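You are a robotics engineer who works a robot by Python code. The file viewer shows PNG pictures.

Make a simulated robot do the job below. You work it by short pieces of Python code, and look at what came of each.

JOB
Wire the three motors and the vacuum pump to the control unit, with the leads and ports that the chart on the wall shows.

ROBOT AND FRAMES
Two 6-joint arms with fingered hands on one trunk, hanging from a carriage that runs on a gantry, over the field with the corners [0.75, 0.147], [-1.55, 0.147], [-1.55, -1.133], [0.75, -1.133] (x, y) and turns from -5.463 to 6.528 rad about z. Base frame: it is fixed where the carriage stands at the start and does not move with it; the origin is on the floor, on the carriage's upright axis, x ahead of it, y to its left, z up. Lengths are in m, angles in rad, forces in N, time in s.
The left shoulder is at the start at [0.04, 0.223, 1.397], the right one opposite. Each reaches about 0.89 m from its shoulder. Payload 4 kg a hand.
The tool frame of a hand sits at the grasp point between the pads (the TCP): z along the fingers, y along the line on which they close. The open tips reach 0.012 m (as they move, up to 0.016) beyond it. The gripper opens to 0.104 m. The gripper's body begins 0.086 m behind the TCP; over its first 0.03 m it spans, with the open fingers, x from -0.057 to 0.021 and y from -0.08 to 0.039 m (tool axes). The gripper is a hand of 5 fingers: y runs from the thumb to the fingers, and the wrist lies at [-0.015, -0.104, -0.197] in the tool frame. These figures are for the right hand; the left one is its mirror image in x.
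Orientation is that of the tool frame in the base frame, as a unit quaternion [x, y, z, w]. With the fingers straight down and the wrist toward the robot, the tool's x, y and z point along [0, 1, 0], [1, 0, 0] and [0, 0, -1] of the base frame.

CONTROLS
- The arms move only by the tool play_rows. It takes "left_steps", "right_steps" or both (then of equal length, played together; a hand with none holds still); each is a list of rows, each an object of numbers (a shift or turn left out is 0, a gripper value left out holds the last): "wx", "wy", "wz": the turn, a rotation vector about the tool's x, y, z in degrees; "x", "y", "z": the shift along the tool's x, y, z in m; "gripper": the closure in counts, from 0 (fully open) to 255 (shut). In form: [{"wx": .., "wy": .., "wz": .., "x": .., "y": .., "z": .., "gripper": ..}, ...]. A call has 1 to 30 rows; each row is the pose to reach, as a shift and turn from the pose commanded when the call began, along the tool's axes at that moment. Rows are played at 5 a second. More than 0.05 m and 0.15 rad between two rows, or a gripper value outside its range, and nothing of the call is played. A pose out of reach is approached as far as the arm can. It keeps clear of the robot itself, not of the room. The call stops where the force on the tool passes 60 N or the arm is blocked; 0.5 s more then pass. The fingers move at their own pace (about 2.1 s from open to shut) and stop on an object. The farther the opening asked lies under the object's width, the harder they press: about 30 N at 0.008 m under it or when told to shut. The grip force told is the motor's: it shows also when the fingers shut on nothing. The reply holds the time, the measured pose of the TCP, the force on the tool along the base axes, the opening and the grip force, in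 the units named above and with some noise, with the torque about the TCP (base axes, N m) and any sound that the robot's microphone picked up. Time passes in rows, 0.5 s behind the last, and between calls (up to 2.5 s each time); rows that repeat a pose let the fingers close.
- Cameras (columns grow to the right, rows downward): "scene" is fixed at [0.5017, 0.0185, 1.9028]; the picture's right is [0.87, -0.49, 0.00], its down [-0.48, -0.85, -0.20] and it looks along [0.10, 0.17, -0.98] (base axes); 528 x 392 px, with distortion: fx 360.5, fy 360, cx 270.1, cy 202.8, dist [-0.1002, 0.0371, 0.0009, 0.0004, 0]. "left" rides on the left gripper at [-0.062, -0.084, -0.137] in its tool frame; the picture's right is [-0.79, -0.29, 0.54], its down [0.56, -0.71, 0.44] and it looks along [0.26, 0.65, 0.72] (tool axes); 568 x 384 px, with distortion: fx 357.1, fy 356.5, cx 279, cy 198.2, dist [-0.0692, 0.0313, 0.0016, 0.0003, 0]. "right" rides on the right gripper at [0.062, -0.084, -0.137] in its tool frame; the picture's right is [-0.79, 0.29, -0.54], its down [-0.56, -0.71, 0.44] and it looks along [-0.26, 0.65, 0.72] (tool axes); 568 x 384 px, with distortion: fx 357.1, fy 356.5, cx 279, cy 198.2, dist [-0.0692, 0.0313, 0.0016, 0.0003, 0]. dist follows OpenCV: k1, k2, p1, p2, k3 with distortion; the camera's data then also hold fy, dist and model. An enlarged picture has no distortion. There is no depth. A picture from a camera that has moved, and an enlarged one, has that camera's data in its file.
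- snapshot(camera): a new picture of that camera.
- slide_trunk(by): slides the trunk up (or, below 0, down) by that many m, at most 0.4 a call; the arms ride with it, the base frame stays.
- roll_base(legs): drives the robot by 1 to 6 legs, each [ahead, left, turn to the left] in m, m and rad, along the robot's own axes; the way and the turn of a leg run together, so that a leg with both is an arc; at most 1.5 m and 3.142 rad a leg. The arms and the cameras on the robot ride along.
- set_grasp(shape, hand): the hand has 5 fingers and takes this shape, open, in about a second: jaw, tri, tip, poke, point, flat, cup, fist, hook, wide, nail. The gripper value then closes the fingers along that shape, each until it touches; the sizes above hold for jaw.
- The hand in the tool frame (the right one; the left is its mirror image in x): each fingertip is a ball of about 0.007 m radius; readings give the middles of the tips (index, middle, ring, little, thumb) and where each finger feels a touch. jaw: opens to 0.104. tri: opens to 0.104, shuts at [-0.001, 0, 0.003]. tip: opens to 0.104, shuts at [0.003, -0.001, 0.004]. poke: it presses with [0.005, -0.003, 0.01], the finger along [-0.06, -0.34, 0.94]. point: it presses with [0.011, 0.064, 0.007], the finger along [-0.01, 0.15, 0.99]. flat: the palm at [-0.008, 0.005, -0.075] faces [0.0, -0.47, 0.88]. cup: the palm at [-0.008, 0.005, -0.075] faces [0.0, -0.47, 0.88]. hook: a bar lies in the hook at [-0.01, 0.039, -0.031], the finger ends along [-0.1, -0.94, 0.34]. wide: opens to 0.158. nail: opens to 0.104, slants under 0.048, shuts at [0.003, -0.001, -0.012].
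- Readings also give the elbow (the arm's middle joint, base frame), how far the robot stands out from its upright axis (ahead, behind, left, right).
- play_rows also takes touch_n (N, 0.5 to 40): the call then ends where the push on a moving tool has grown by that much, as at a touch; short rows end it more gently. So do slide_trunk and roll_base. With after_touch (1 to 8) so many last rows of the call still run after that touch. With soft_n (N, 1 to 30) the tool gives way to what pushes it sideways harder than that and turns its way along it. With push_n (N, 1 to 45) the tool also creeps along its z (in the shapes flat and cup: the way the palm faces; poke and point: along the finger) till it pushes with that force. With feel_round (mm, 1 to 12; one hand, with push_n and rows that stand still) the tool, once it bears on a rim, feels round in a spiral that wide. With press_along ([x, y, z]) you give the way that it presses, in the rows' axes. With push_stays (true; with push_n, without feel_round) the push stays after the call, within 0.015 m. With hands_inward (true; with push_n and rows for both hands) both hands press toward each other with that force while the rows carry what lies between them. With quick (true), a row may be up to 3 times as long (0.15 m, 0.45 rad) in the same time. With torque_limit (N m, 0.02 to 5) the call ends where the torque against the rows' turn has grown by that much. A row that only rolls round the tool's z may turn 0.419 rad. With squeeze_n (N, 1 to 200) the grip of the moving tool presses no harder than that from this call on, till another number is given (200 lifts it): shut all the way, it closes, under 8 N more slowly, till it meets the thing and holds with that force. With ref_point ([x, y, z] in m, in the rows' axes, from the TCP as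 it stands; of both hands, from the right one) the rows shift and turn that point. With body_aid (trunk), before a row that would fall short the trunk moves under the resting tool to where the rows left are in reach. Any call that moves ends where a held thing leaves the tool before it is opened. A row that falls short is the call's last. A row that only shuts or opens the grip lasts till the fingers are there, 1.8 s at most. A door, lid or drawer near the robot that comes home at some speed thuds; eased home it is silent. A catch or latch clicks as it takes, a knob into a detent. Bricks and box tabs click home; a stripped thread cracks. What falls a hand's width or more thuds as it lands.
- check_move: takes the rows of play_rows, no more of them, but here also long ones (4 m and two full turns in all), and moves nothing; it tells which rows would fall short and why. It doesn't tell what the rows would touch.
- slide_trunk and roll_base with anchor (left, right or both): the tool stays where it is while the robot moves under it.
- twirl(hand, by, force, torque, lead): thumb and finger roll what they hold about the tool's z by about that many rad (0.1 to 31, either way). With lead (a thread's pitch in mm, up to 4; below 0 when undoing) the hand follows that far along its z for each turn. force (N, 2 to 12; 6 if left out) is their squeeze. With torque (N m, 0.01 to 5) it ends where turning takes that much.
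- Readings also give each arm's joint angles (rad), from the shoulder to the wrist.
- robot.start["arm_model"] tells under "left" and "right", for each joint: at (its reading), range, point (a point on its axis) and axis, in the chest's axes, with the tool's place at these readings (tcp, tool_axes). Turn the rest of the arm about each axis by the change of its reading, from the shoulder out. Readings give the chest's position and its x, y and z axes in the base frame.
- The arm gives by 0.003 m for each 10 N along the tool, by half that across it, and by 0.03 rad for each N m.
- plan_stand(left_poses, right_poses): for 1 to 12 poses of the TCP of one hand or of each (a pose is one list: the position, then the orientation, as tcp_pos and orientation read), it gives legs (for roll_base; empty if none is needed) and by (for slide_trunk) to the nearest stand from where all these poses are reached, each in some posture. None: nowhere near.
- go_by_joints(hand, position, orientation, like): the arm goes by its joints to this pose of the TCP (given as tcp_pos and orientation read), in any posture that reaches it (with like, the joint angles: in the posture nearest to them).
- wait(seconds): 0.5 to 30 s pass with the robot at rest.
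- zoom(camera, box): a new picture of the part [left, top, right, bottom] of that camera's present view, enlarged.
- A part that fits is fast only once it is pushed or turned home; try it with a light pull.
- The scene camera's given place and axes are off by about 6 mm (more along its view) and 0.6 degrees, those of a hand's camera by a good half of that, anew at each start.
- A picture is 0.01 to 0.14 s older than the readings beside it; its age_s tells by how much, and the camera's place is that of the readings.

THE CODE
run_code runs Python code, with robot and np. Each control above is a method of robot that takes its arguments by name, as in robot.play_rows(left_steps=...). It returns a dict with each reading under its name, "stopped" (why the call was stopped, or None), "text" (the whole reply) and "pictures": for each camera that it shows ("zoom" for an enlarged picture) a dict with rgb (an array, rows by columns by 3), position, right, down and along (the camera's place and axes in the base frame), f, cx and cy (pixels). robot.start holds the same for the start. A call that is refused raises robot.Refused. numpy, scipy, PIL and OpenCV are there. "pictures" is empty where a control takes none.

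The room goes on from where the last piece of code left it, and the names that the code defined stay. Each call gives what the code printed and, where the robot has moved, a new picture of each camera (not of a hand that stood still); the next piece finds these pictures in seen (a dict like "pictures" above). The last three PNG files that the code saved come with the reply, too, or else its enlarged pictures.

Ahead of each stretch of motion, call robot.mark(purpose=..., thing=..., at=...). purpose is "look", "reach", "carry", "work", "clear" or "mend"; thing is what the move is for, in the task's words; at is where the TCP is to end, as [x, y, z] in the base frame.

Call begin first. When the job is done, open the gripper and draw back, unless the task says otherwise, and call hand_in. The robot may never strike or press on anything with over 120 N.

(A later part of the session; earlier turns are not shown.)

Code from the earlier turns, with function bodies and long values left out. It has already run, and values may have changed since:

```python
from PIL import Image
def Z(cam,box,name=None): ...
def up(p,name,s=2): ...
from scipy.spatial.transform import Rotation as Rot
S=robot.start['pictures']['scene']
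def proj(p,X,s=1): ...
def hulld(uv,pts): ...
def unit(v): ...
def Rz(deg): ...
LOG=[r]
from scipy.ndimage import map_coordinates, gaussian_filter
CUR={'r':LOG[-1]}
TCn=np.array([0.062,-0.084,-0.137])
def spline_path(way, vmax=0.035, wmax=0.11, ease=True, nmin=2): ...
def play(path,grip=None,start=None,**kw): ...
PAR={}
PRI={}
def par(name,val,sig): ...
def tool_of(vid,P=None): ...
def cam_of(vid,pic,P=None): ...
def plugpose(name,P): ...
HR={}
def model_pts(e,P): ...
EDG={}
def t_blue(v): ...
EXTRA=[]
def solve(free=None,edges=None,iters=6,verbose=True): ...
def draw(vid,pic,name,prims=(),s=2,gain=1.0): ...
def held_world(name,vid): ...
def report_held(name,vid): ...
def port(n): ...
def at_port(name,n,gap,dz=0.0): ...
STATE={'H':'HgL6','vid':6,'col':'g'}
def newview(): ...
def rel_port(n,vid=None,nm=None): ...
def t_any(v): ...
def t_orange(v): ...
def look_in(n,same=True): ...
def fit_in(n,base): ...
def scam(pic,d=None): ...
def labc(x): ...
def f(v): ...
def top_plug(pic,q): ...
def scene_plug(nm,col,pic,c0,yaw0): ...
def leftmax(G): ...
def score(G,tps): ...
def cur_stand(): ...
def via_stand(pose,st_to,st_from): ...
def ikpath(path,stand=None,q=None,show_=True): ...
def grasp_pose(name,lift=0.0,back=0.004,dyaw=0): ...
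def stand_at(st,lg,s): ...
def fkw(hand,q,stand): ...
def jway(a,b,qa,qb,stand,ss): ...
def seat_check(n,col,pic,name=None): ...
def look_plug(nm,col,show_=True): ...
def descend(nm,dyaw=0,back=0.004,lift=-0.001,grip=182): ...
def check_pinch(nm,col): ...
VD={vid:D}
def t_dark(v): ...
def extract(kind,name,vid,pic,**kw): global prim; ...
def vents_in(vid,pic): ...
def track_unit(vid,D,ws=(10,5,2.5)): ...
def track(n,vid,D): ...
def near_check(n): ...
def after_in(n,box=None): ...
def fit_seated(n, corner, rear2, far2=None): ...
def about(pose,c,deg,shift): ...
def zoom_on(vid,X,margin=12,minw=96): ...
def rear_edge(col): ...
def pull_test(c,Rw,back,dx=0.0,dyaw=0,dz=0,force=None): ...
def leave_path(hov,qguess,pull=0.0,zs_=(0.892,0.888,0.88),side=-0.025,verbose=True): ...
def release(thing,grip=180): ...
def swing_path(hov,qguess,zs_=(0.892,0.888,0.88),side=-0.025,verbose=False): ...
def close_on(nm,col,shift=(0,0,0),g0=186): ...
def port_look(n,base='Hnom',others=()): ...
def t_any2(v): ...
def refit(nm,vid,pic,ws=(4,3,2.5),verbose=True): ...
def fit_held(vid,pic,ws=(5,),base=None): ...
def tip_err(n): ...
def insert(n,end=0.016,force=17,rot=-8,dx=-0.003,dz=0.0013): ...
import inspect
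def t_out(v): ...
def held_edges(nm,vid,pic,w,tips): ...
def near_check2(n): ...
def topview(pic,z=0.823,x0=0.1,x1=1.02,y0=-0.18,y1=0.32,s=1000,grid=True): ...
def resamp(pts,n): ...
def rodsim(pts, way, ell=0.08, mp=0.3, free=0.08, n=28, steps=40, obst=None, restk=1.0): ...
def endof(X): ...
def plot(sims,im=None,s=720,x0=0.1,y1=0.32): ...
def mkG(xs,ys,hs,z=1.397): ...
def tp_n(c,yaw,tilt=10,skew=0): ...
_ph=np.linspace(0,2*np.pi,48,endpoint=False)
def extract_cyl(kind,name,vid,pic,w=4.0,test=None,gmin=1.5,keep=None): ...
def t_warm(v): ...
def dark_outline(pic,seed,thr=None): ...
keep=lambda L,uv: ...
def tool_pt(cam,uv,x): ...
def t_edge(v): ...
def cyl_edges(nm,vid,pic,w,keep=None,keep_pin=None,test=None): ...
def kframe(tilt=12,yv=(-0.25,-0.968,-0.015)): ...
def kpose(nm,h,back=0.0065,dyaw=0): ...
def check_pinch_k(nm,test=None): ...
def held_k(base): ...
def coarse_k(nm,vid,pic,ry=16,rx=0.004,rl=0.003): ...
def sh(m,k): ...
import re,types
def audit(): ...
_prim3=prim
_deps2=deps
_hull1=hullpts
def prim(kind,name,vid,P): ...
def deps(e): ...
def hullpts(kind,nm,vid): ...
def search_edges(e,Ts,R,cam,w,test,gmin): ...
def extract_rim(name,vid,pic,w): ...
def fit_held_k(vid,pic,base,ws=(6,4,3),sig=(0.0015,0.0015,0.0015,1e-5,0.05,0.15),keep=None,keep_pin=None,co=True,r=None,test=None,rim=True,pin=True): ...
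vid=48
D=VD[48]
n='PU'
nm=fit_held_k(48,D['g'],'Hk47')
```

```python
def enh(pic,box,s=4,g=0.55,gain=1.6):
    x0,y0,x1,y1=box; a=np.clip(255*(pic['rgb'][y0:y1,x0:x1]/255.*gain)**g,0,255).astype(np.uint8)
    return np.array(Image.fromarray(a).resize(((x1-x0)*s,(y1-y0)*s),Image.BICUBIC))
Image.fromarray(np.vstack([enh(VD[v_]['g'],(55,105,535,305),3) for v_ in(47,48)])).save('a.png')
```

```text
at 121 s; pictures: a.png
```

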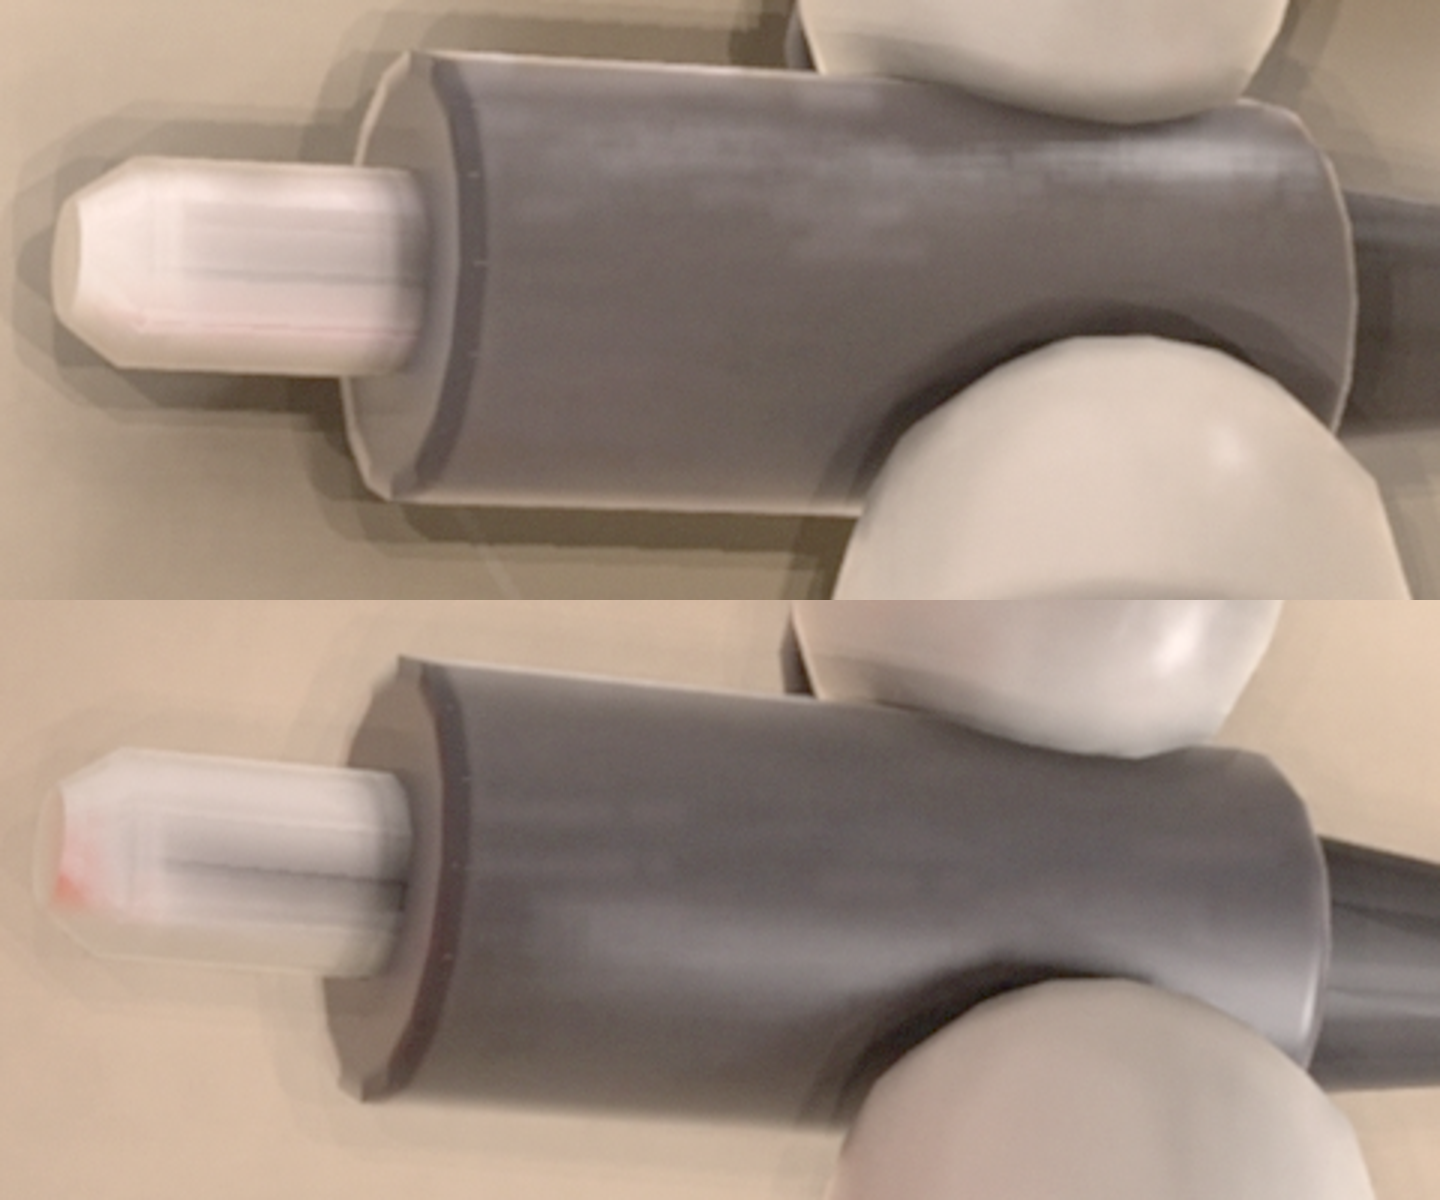

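```python
def extract_rear(name,vid,pic,w,keep=None):
    cam=cam_of(vid,pic); c,R,d,r_=prim('bar',name,vid,PAR); h=d/2-r_; eye=R.T@(cam['position']-c); f=np.arctan2(eye[2],eye[1])+np.linspace(-0.5,0.5,14); X_=np.eye(3)[0]
    rd=np.c_[0*f,np.cos(f),np.sin(f)]; t=np.cross(X_,rd); cc=rd-X_; s=np.cross(t,cc*h-eye); s/=np.linalg.norm(s,axis=1)[:,None]; s*=-np.sign(s[:,:1])
    e=dict(kind='bar',name=name,vid=vid,pic=pic,c=cc,s=s); old=EDG.pop(('bar',name,vid,id(pic)),None)
    search_edges(e,t,R,cam,w,lambda v:-np.gradient(np.log(v.mean(-1)+4),axis=1)*500,2.0); EDG[('rear',name,vid,id(pic))]=EDG.pop(('bar',name,vid,id(pic)))
    if old is not None: EDG[('bar',name,vid,id(pic))]=old
_rim0=extract_rim
def extract_rim(name,vid,pic,w): _rim0(name,vid,pic,w); extract_rear(name,vid,pic,w)
nm=fit_held_k(47,VD[47]['g'],'Hk47',r=LOG[-2],co=False); print(Rot.from_matrix(held_world(nm,47)[1]).as_euler('ZYX',degrees=True),held_world(nm,47)[0])
nm=fit_held_k(48,VD[48]['g'],'Hk48',co=False); draw(48,VD[48]['g'],'a.png',gain=2.0); report_held(nm,48); rel_port('PU')
for k in('Hk47','Hk48'):
    c,Rh=plugpose(k,PAR); print(k,(c+Rh[:,0]*0.022).round(4),Rh[:,0].round(3))
zt=Z('right',[240,280,340,380]); up(zt,'b.png')
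```

```text
Hk47 [  8.76  -4.23 -10.81  -0.     2.15  -1.26] +- [0.05 0.07 0.09 0.01 2.22 1.52]
res [('pHk47:47', 20, 0.2), ('rHk47:47', 24, 0.2), ('bHk47:47', 14, 0.19), ('bHk47:47', 37, 0.22)]
[ 6.1215  0.2859 -0.095 ] [ 0.7967 -0.0169  0.828 ]
Hk48 [ 8.19 -3.87 -8.72 -0.   -3.76  5.55] +- [0.04 0.07 0.09 0.01 2.26 1.85]
res [('pHk48:48', 19, 0.02), ('rHk48:48', 24, 0.19), ('bHk48:48', 10, 0.19), ('bHk48:48', 30, 0.37)]
plug centre [0.8804 0.1667 0.8576] yaw,pitch(down+),roll [87.6  -0.84  0.01] tip [0.8814 0.1887 0.8579]
 tips in plug frame [array([-0.0059, -0.0095,  0.002 ]), array([-0.0061,  0.0104,  0.0027])] touch [array([-0.0056, -0.0051,  0.002 ]), array([-0.0066,  0.0063,  0.0022])]
tip - port (mm) [  0.57 -58.4   -2.85] yaw 87.6 pitch(down+) -0.8 roll 0.0
Hk47 [ 0.0282 -0.0136 -0.0064] [ 0.883 -0.424  0.202]
Hk48 [ 0.028  -0.0123 -0.0043] [ 0.902 -0.381  0.202]
at 121 s; pictures: a.png, b.png
```

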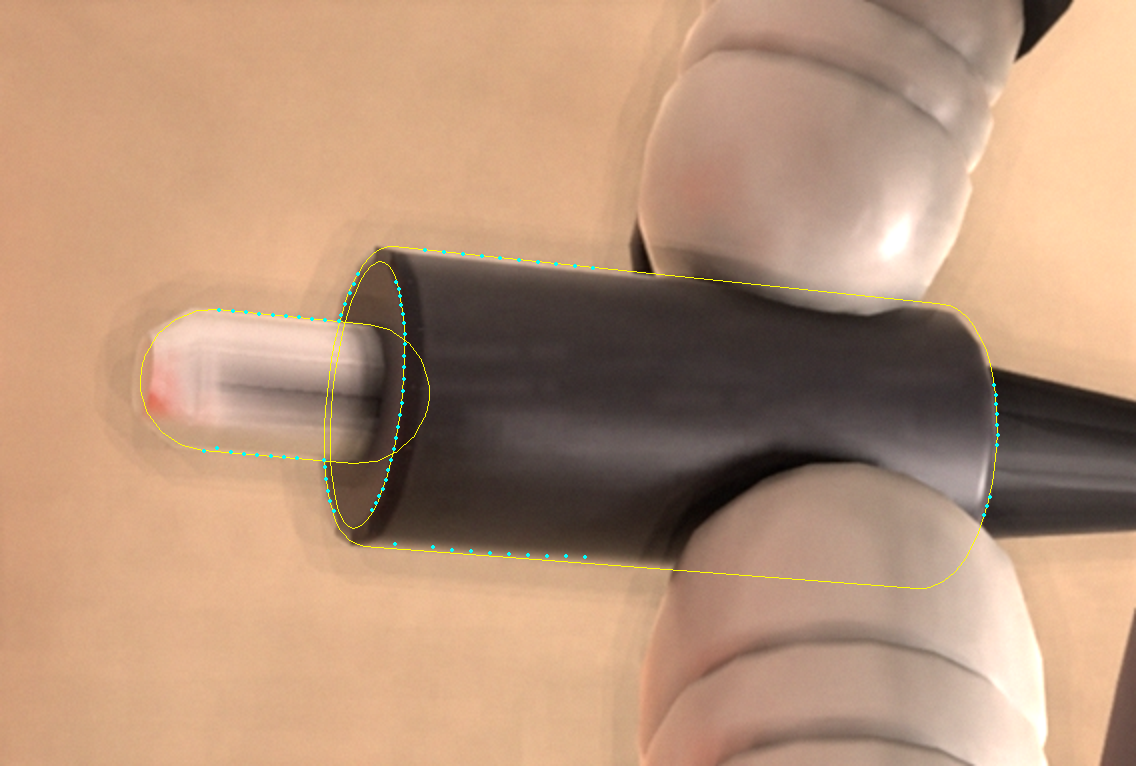

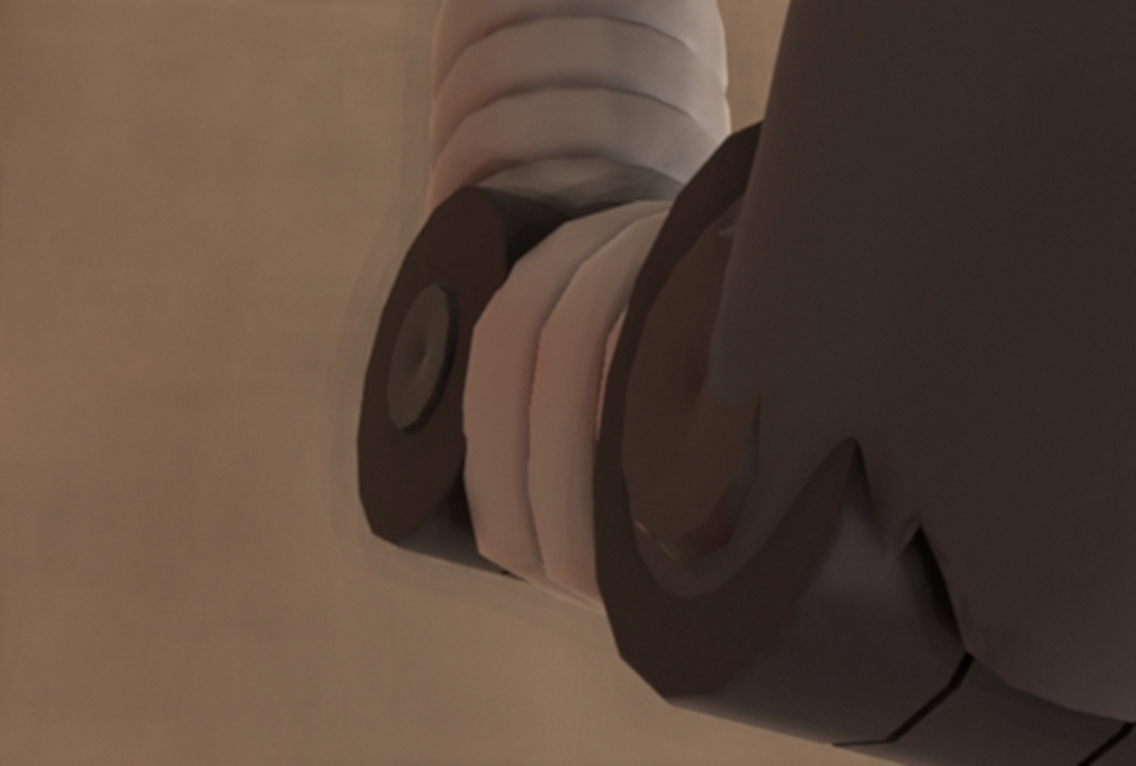

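```python
nm=fit_held_k(48,VD[48]['g'],'Hk48',co=False)
# split the difference between the picture fit and the felt contact along the line of sight
c,Rh=plugpose('Hk48',PAR); rayd=unit(c-TCn); PAR['Hk48'][:3]-=0.0006*rayd
c,Rh=plugpose('Hk48',PAR); p,R=tool_of(48); cam=cam_of(48,zt); rel_port('PU')
for x in(0.0065,0.008):
  for nm_,uv in [('IP centre',(425,358)),('IP left',(358,450)),('IP low',(372,533)),('IP top',(470,187)),('MP left',(597,560)),('MP low',(665,697))]:
    X=tool_pt(cam,uv,x+(0.002 if 'MP' in nm_ else 0)); print(x,nm_,X.round(4),'in plug frame',(Rh.T@(X-c)).round(4))
```

```text
Hk48 [ 8.17 -3.83 -8.68 -0.    1.08 -0.07] +- [0.04 0.07 0.09 0.01 2.25 1.86]
res [('pHk48:48', 19, 0.03), ('rHk48:48', 24, 0.21), ('bHk48:48', 10, 0.11), ('bHk48:48', 30, 0.34)]
tip - port (mm) [  0.38 -58.22  -2.39] yaw 87.6 pitch(down+) -0.8 roll 0.0
0.0065 IP centre [ 0.0065 -0.0361 -0.0226] in plug frame [0.0078 0.0309 0.0139]
0.0065 IP left [ 0.0065 -0.04   -0.0189] in plug frame [0.01   0.0342 0.0105]
0.0065 IP low [ 0.0065 -0.0443 -0.0229] in plug frame [0.0109 0.0385 0.0146]
0.0065 IP top [ 0.0065 -0.0271 -0.0215] in plug frame [0.0046 0.0225 0.0126]
0.0065 MP left [ 0.0085 -0.049  -0.0452] in plug frame [0.0099 0.0431 0.037 ]
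0.0065 MP low [ 0.0085 -0.0544 -0.0517] in plug frame [0.0107 0.0483 0.0435]
0.008 IP centre [ 0.008  -0.0374 -0.0256] in plug frame [0.009  0.0316 0.0173]
0.008 IP left [ 0.008  -0.0411 -0.022 ] in plug frame [0.0112 0.0349 0.0139]
0.008 IP low [ 0.008  -0.0454 -0.0259] in plug frame [0.012  0.039  0.0179]
0.008 IP top [ 0.008  -0.0287 -0.0246] in plug frame [0.0059 0.0235 0.0159]
0.008 MP left [ 0.01   -0.05   -0.0477] in plug frame [0.0111 0.0435 0.0397]
0.008 MP low [ 0.01   -0.0552 -0.054 ] in plug frame [0.0118 0.0486 0.0461]
at 121 s; pictures: none, as the robot has not moved
```

```python
CUR['pose']=tool_of(48)
path=spline_path([CUR['pose'],at_port('Hk48','PU',0.008)],vmax=0.012,wmax=0.03)
r=play(path,255,squeeze_n=20)
def near_check_k(n,fit=True,**kw):
    old=STATE['H']; vid=newview(); D={}; CUR['D']=D; VD[vid]=D
    D['g']=Z('right',[210,220,320,294]); track(n,vid,D); CUR['pose']=tool_of(vid)
    print('with the former hold:'); rel_port(n)
    draw(vid,D['g'],'a.png',[('bar',old),('pin',old),('rim',old)],gain=2.0)
near_check_k('PU')
```

```text
t 121.9 stopped None tcp [0.8811, 0.2086, 0.8487] F [-0.7, 0.3, -0.1] M [-0.02, 0.0, -0.01] w 0.0049 ff 8.4
  tips [0.0069, 0.0071, -0.0114] [-0.0007, -0.0112, -0.0131] q [0.499, -0.028, 0.0, 0.84, -0.607, -0.974, 1.463] chest [0.2013, 0.0284, 1.398]
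  > right_touch: [[0.0049, 0.0032, -0.011], -, -, -, [0.0002, -0.0073, -0.0114]]
  > right joints allow a turn about the tool's z of: [0.698, -2.094]
v49 [ 0.09  0.18 -0.24  0.31  0.25 -0.39] +- [0.09 0.08 0.13 0.94 0.96 0.96]
res [('bPU:49', 100, 0.13)]
with the former hold:
tip - port (mm) [ 0.11 -9.16 -0.21] yaw 90.2 pitch(down+) -0.2 roll -0.1
at 122 s; pictures: scene, right, b.png, a.png
```

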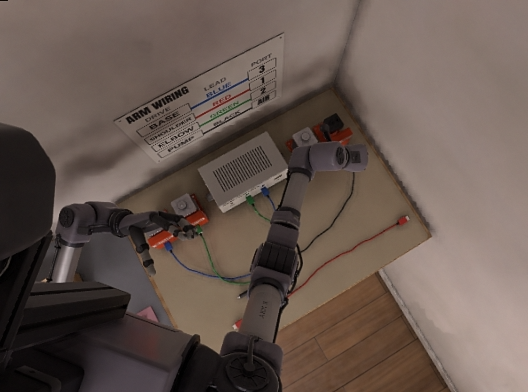

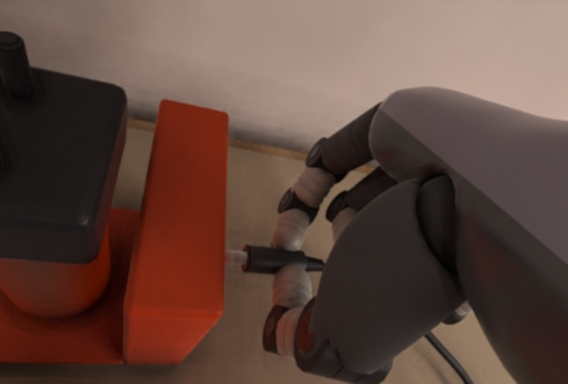

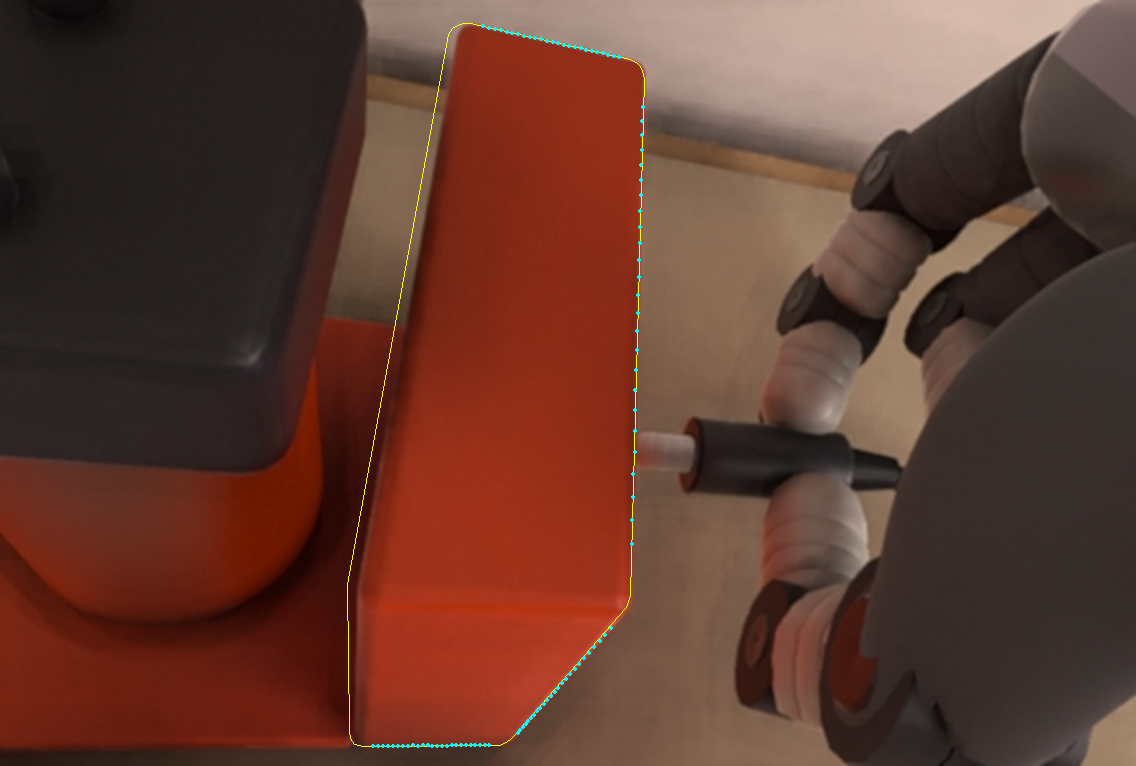

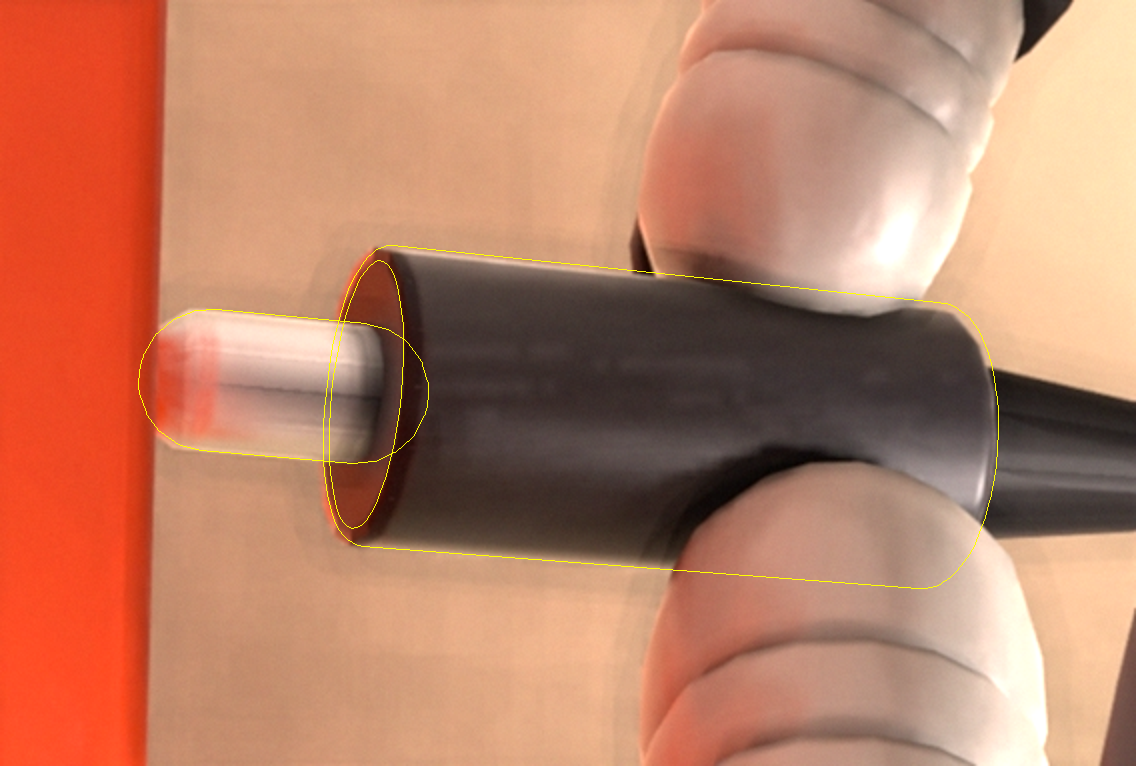

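```python
def insert_k(n,end=0.011,force=12,rot=-2.5,dx=-0.0013,dz=0.0004,n2=6):
    nm=STATE['H']; g=-tip_err(n)[1]
    ds=list(np.arange(-g+0.002,0.003,0.002))+list(np.linspace(0.004,end,n2)); path=[]
    for d in ds:
        k=np.clip((d-0.003)/(end-0.003),0,1); pose=at_port(nm,n,-d); pin=port(n)+[0,-0.028+d,0]
        path.append(about(pose,pin,rot*k,[dx*k,0,dz*k]))
    return play(path,touch_n=force)
def after_in_k(n):
    old=STATE['H']; vid=newview(); D={}; CUR['D']=D; VD[vid]=D
    D['g']=Z('right',[230,220,340,294]); track(n,vid,D); CUR['pose']=tool_of(vid); rel_port(n)
    draw(vid,D['g'],'a.png',[('bar',old),('rim',old)],gain=2.0)
    u,v=proj(scam(S),port(n))[0]; D['s']=Z('scene',[int(u-33),int(v-22),int(u+33),int(v+27)]); up(D['s'],'c.png')
robot.mark(purpose="work",thing="black lead's plug into the PUMP port",at=at_port(STATE['H'],'PU',-0.009)[0].round(3).tolist())
r=insert_k('PU'); after_in_k('PU')
```

```text
t 124.7 stopped None tcp [0.8809, 0.2245, 0.8489] F [0.3, -7.5, -0.1] M [0.04, 0.04, -0.02] w 0.0036 ff 20.4
  tips [0.0072, 0.0082, -0.0121] [-0.0023, -0.0097, -0.0139] q [0.564, -0.054, 0.0, 0.726, -0.67, -0.983, 1.56] chest [0.2002, 0.0276, 1.3969]
  > right_touch: [[0.0042, 0.0043, -0.0095], -, -, -, [-0.0011, -0.0055, -0.01]]
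  > right joints allow a turn about the tool's z of: [0.524, -2.094]
v50 [ 0.24 -0.75  0.07  0.34  0.08 -0.17] +- [0.09 0.1  0.12 0.95 0.95 0.96]
res [('bPU:50', 89, 0.3)]
tip - port (mm) [ 1.19  5.95 -0.24] yaw 87.3 pitch(down+) 0.4 roll 0.0
at 125 s; pictures: scene, right, b.png, a.png, c.png
```

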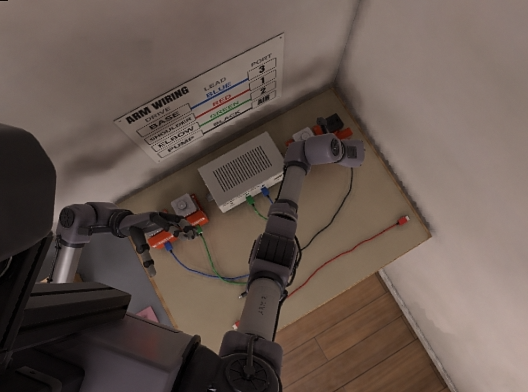

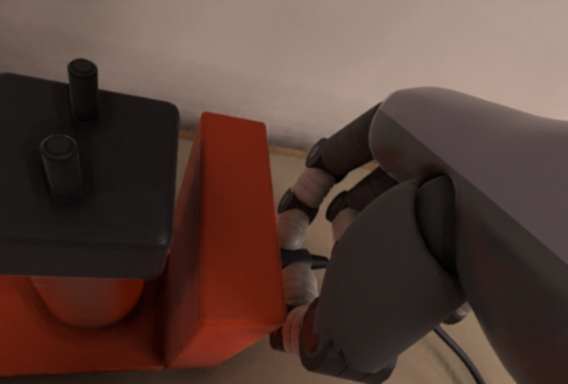

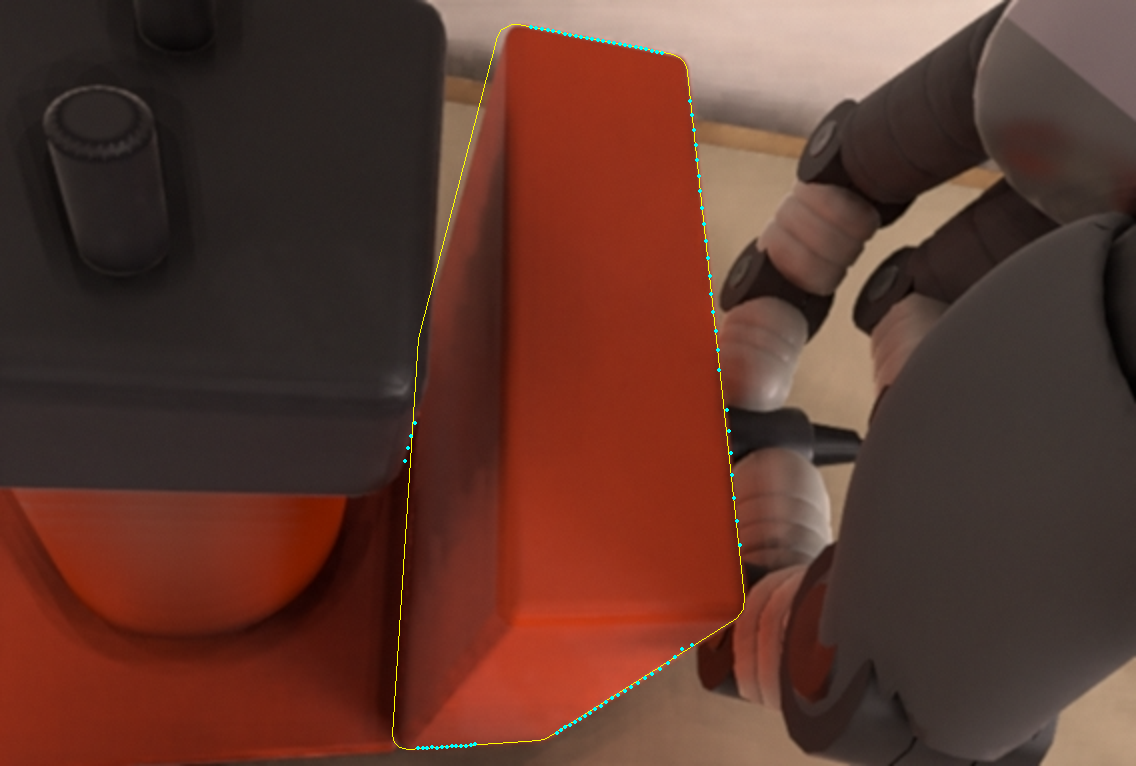

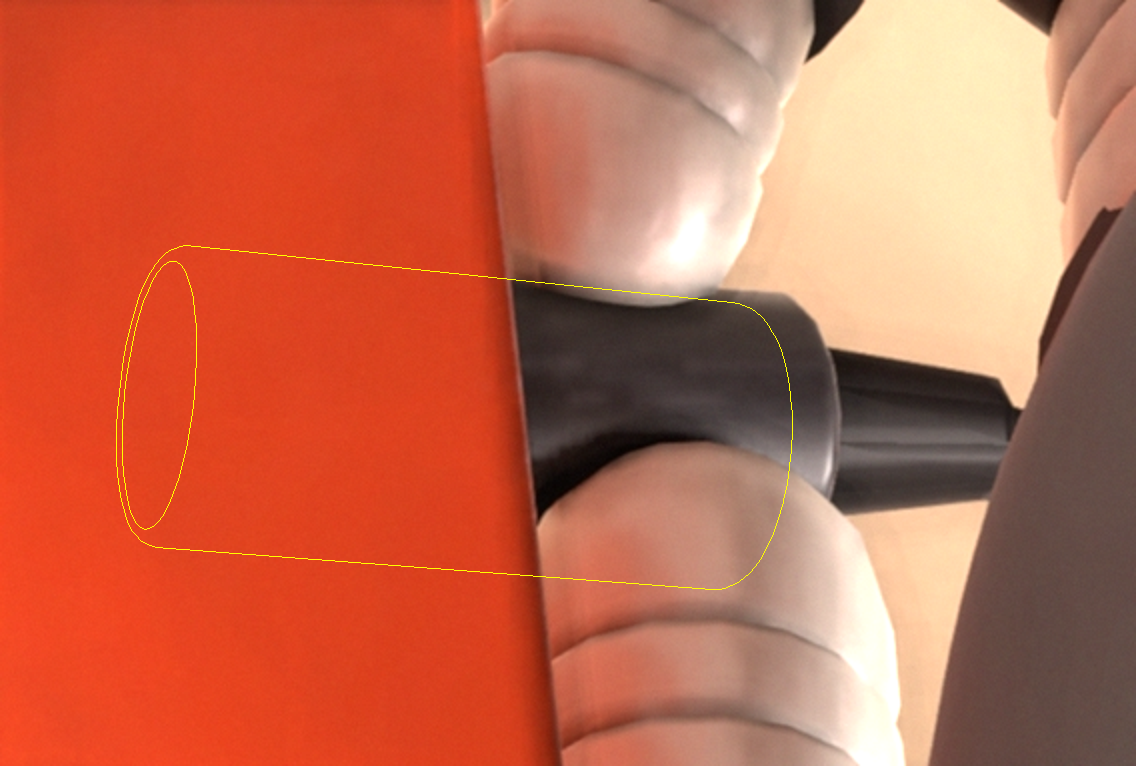

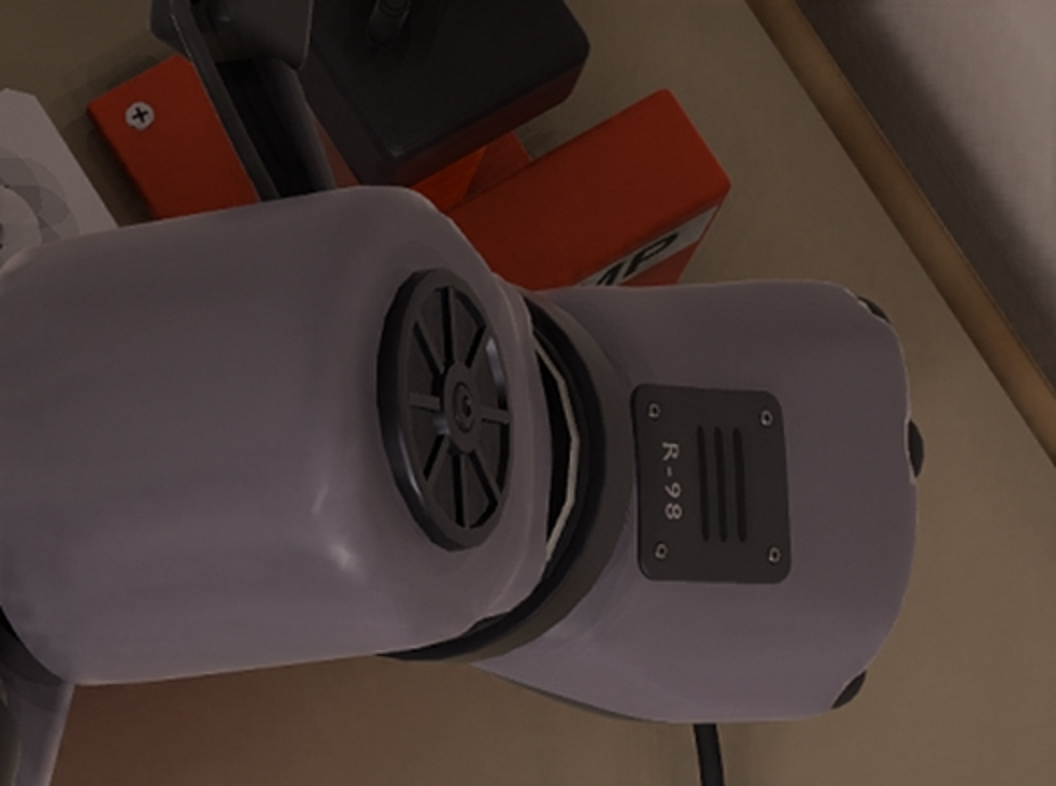

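```python
def fit_seated_k(n,pic=None,d0=0.005,keep=None,zoff=0.002):
    vid=STATE['vid']; pic=pic or CUR['D']['g']; nm='Hs%d'%vid; p,R=tool_of(vid); P0=port(n); r=CUR['r']
    cw=P0+[0,-0.022+d0,0]; HR[nm]=R.T@Rz(90); par(nm,np.r_[R.T@(cw-p),0,0,0],[0.004]*3+[1e-5,0.1,0.1])
    ft=np.array(r['right_fingertips'])[[0,4]]; cam=cam_of(vid,pic); held=r['right_finger_force']>3
    def con(P):
        c,Rh=plugpose(nm,P); cw=p+R@c; ax=R@Rh[:,0]; t=(P0[1]+0.002-cw[1])/ax[1]; e=(cw+ax*t-P0)[[0,2]]/0.0005
        return np.r_[e,((Rh.T@(ft.mean(0)-c))[1:]-[0,zoff])/[0.0007,0.001]] if held else np.r_[e,ax[[0,2]]/0.03]
    def kp(L,uv):
        m=L[:,0]<-0.005
        for i,rad in((0,0.0075),(1,0.0095)):
            X=p+R@ft[i]; m&=np.linalg.norm(uv-proj(cam,X)[0],axis=1)>rad/np.linalg.norm(X-cam['position'])*pic['f']
        return m&~((L[:,1]>-0.001)&held)
    EXTRA.append((con,[nm]))
    try:
        for w in (22,12,6,3):
            if w<20: extract_cyl('bar',nm,vid,pic,w=w,test=t_edge,gmin=1.5,keep=kp)
            extract_rear(nm,vid,pic,w); solve(free=[nm],iters=4,verbose=w==3)
    finally: EXTRA.pop()
    draw(vid,pic,'a.png',gain=2.0); rel_port(n,vid,nm); c,Rw=held_world(nm,vid)
    print('tips in plug frame',[(Rw.T@(p+R@f-c)).round(4) for f in ft]); return c,Rw
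c,Rw=fit_seated_k('PU',d0=0.004)
```

```text
Hs50 [  5.83  -2.4   -8.8   -0.   -70.1   31.44] +- [ 0.29  0.36  0.45  0.01 18.72 12.24]
res [('bHs50:50', 11, 0.31), ('bHs50:50', 4, 0.31)]
tip - port (mm) [-0.03  3.    0.56] yaw 91.8 pitch(down+) -4.0 roll -0.1
tips in plug frame [array([-0.004 , -0.0099,  0.0034]), array([-0.0045,  0.0105,  0.004 ])]
at 125 s; pictures: a.png
```

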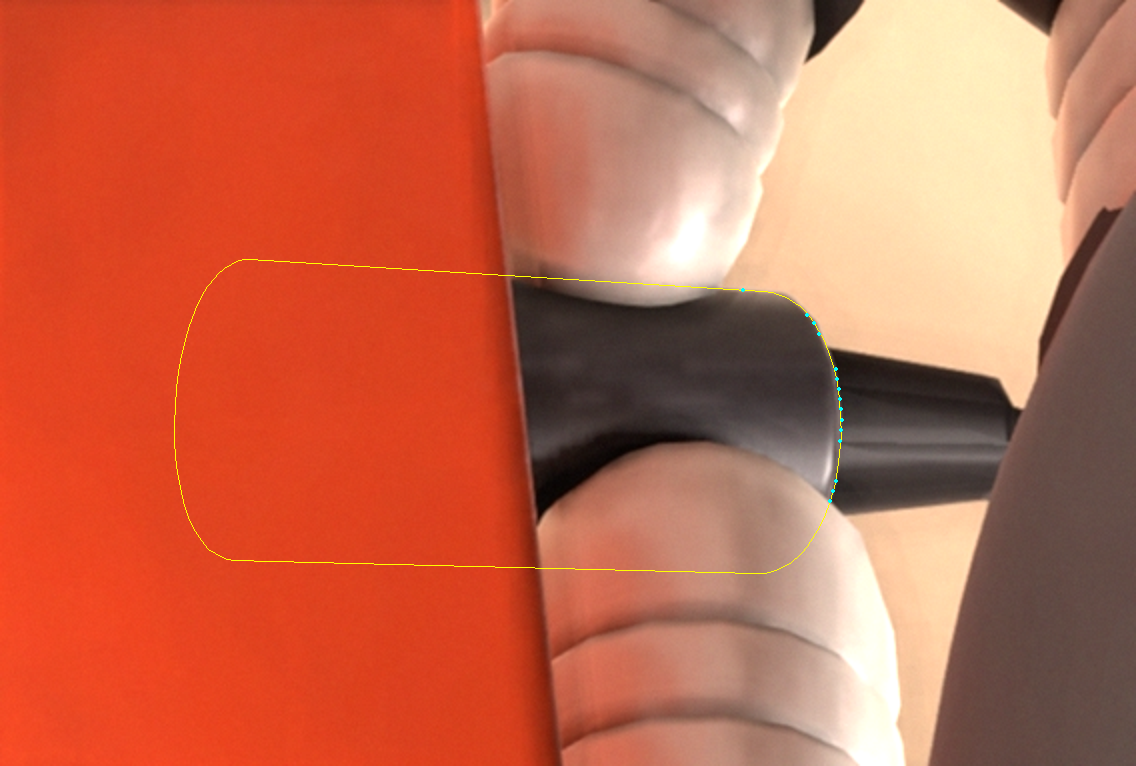

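```python
CUR['pose']=tool_of(50); pin=c+Rw@[-0.0045,0,0]
ss=np.linspace(0,1,8)[1:]
path=[about(CUR['pose'],pin,1.0*s_,np.array([-0.0005*min(1,2*s_),0.0075*s_,0.0013*min(1,2*s_)])) for s_ in ss]
r=play(path,touch_n=9); after_in_k('PU'); c,Rw=fit_seated_k('PU',d0=0.007,zoff=0.003)
```

```text
t 126.6 stopped None tcp [0.8814, 0.2306, 0.8515] F [2.5, -10.0, -1.4] M [0.1, 0.05, -0.08] w 0.0031 ff 20.0
  tips [0.0072, 0.0082, -0.0121] [-0.0041, -0.0101, -0.0137] q [0.574, -0.059, 0.0, 0.716, -0.67, -0.974, 1.552] chest [0.2003, 0.0274, 1.3969]
  > right_touch: [[0.0041, 0.0038, -0.0091], -, -, -, [-0.0012, -0.0054, -0.0097]]
  > right joints allow a turn about the tool's z of: [0.349, -2.094]
  > heard: snap
v51 [-0.32 -0.76 -0.2   0.16  0.09 -0.01] +- [0.08 0.1  0.12 0.97 0.95 0.97]
res [('bPU:51', 81, 0.13)]
tip - port (mm) [ 0.24 12.67  1.55] yaw 88.1 pitch(down+) 0.3 roll 0.1
Hs51 [  4.47  -1.4   -8.52  -0.   -17.24  27.05] +- [ 0.25  0.32  0.4   0.01 18.33 10.67]
res [('bHs51:51', 11, 0.37), ('bHs51:51', 6, 0.16)]
tip - port (mm) [-0.16  8.2   0.52] yaw 91.6 pitch(down+) -1.0 roll -0.0
tips in plug frame [array([-0.0024, -0.0096,  0.0037]), array([-0.0047,  0.0118,  0.0038])]
at 127 s; pictures: scene, right, b.png, c.png, a.png
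```

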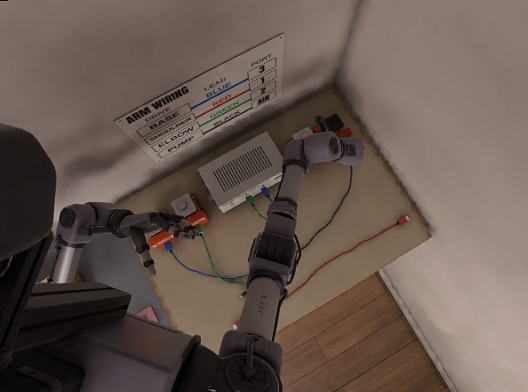

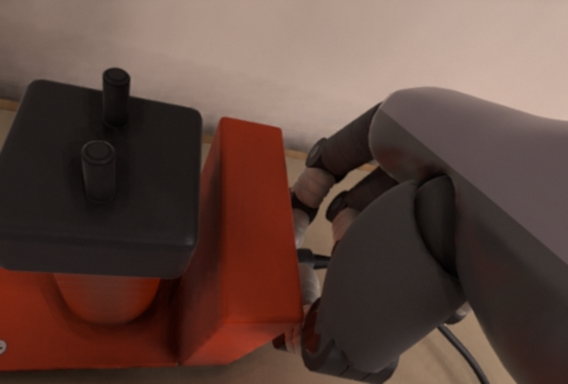

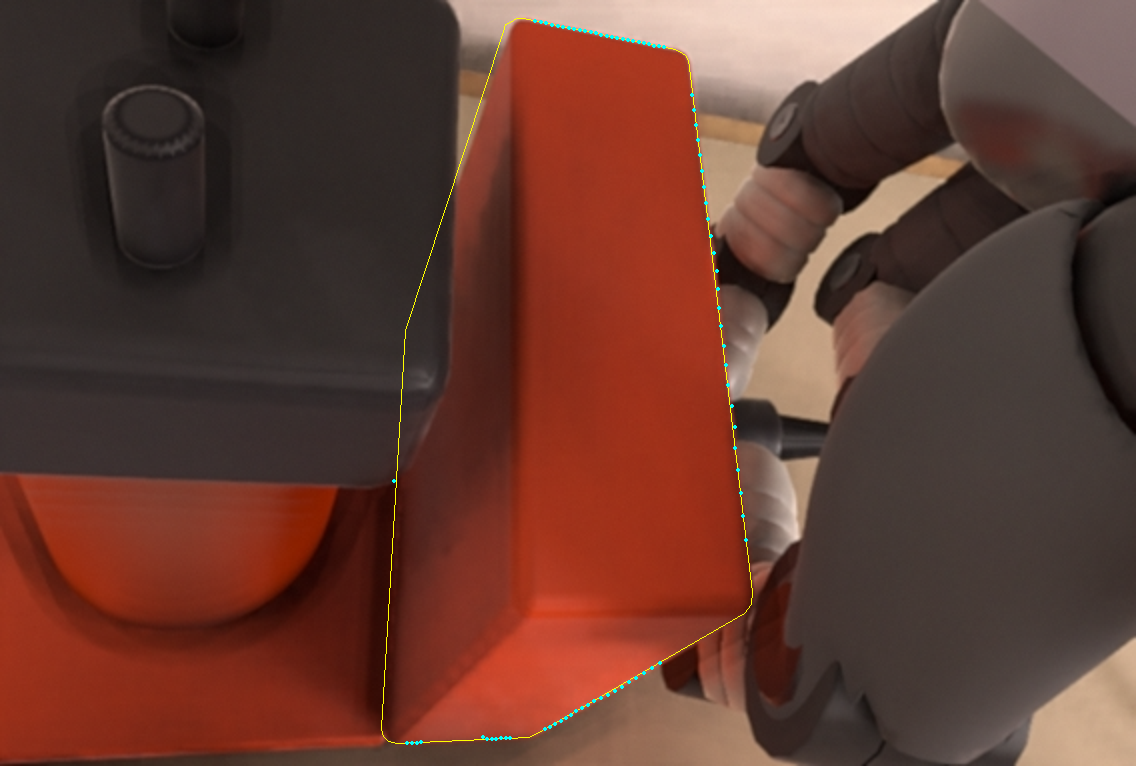

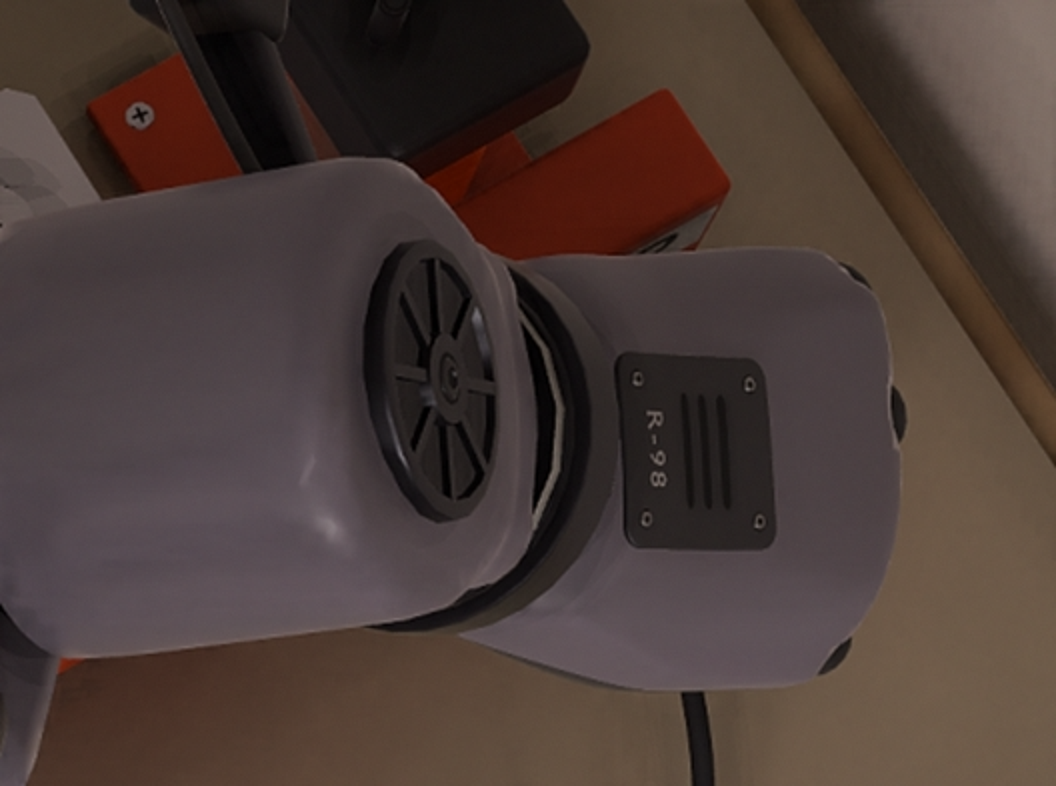

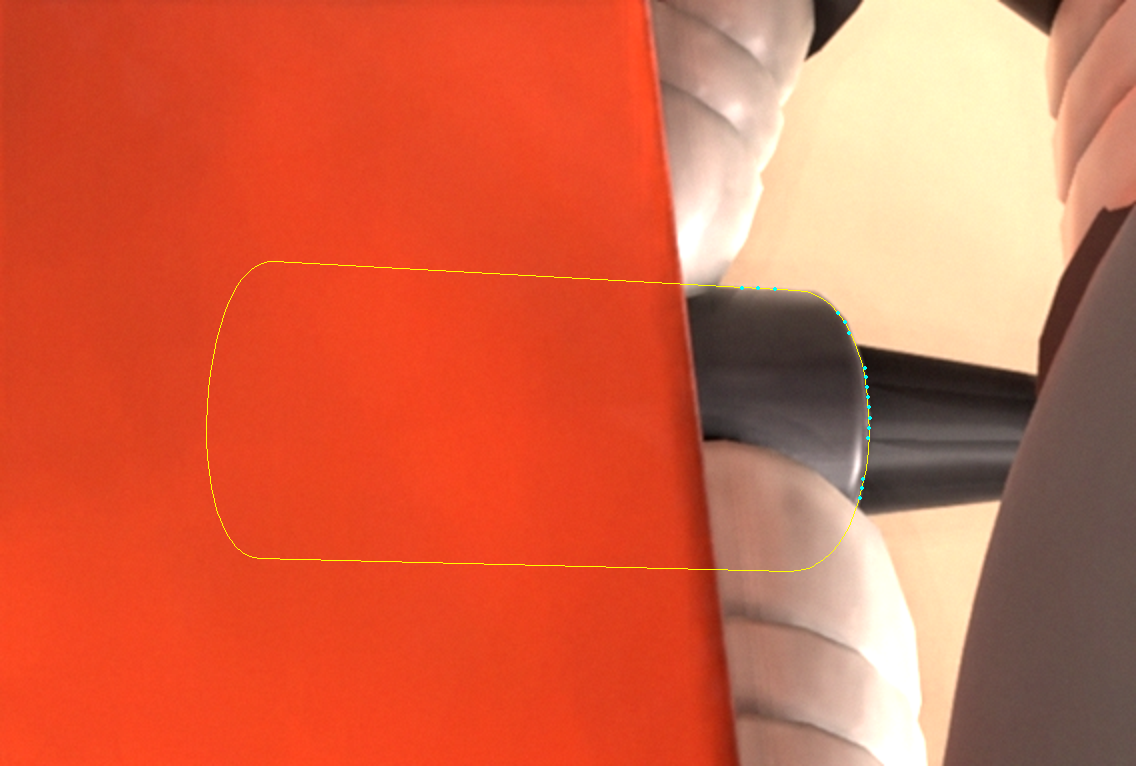

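```python
r=pull_test(c,Rw,0.0095,dx=0.0008,dyaw=3,dz=-0.0006)
after_in_k('PU'); c,Rw=fit_seated_k('PU',d0=0.008,zoff=0.0035)
```

```text
t 128.4 stopped None tcp [0.8796, 0.2285, 0.8499] F [0.1, 2.8, -0.8] M [-0.05, 0.02, 0.02] w 0.0031 ff 20.2
  tips [0.0069, 0.0083, -0.0109] [-0.0005, -0.0114, -0.013] q [0.536, -0.049, 0.0, 0.782, -0.632, -0.953, 1.464] chest [0.2001, 0.0285, 1.3972]
  > right_touch: [[0.0037, 0.0044, -0.0092], -, -, -, [0.001, -0.0073, -0.0093]]
  > right joints allow a turn about the tool's z of: [0.524, -1.92]
v52 [ 0.13 -0.63  0.51  0.34  0.16 -0.17] +- [0.08 0.1  0.12 0.96 0.96 0.97]
res [('bPU:52', 98, 0.13)]
tip - port (mm) [-2.58  9.64  1.45] yaw 91.6 pitch(down+) -0.0 roll -0.1
Hs52 [  7.17  -2.23  -7.51  -0.   -42.7  -23.15] +- [ 0.23  0.33  0.4   0.01 21.11 10.85]
res [('bHs52:52', 11, 0.32), ('bHs52:52', 4, 0.26)]
tip - port (mm) [-0.03  8.2   0.45] yaw 88.7 pitch(down+) -2.4 roll 0.0
tips in plug frame [array([-0.0043, -0.0097,  0.0031]), array([-0.005 ,  0.0114,  0.0043])]
at 128 s; pictures: scene, right, b.png, c.png, a.png
```

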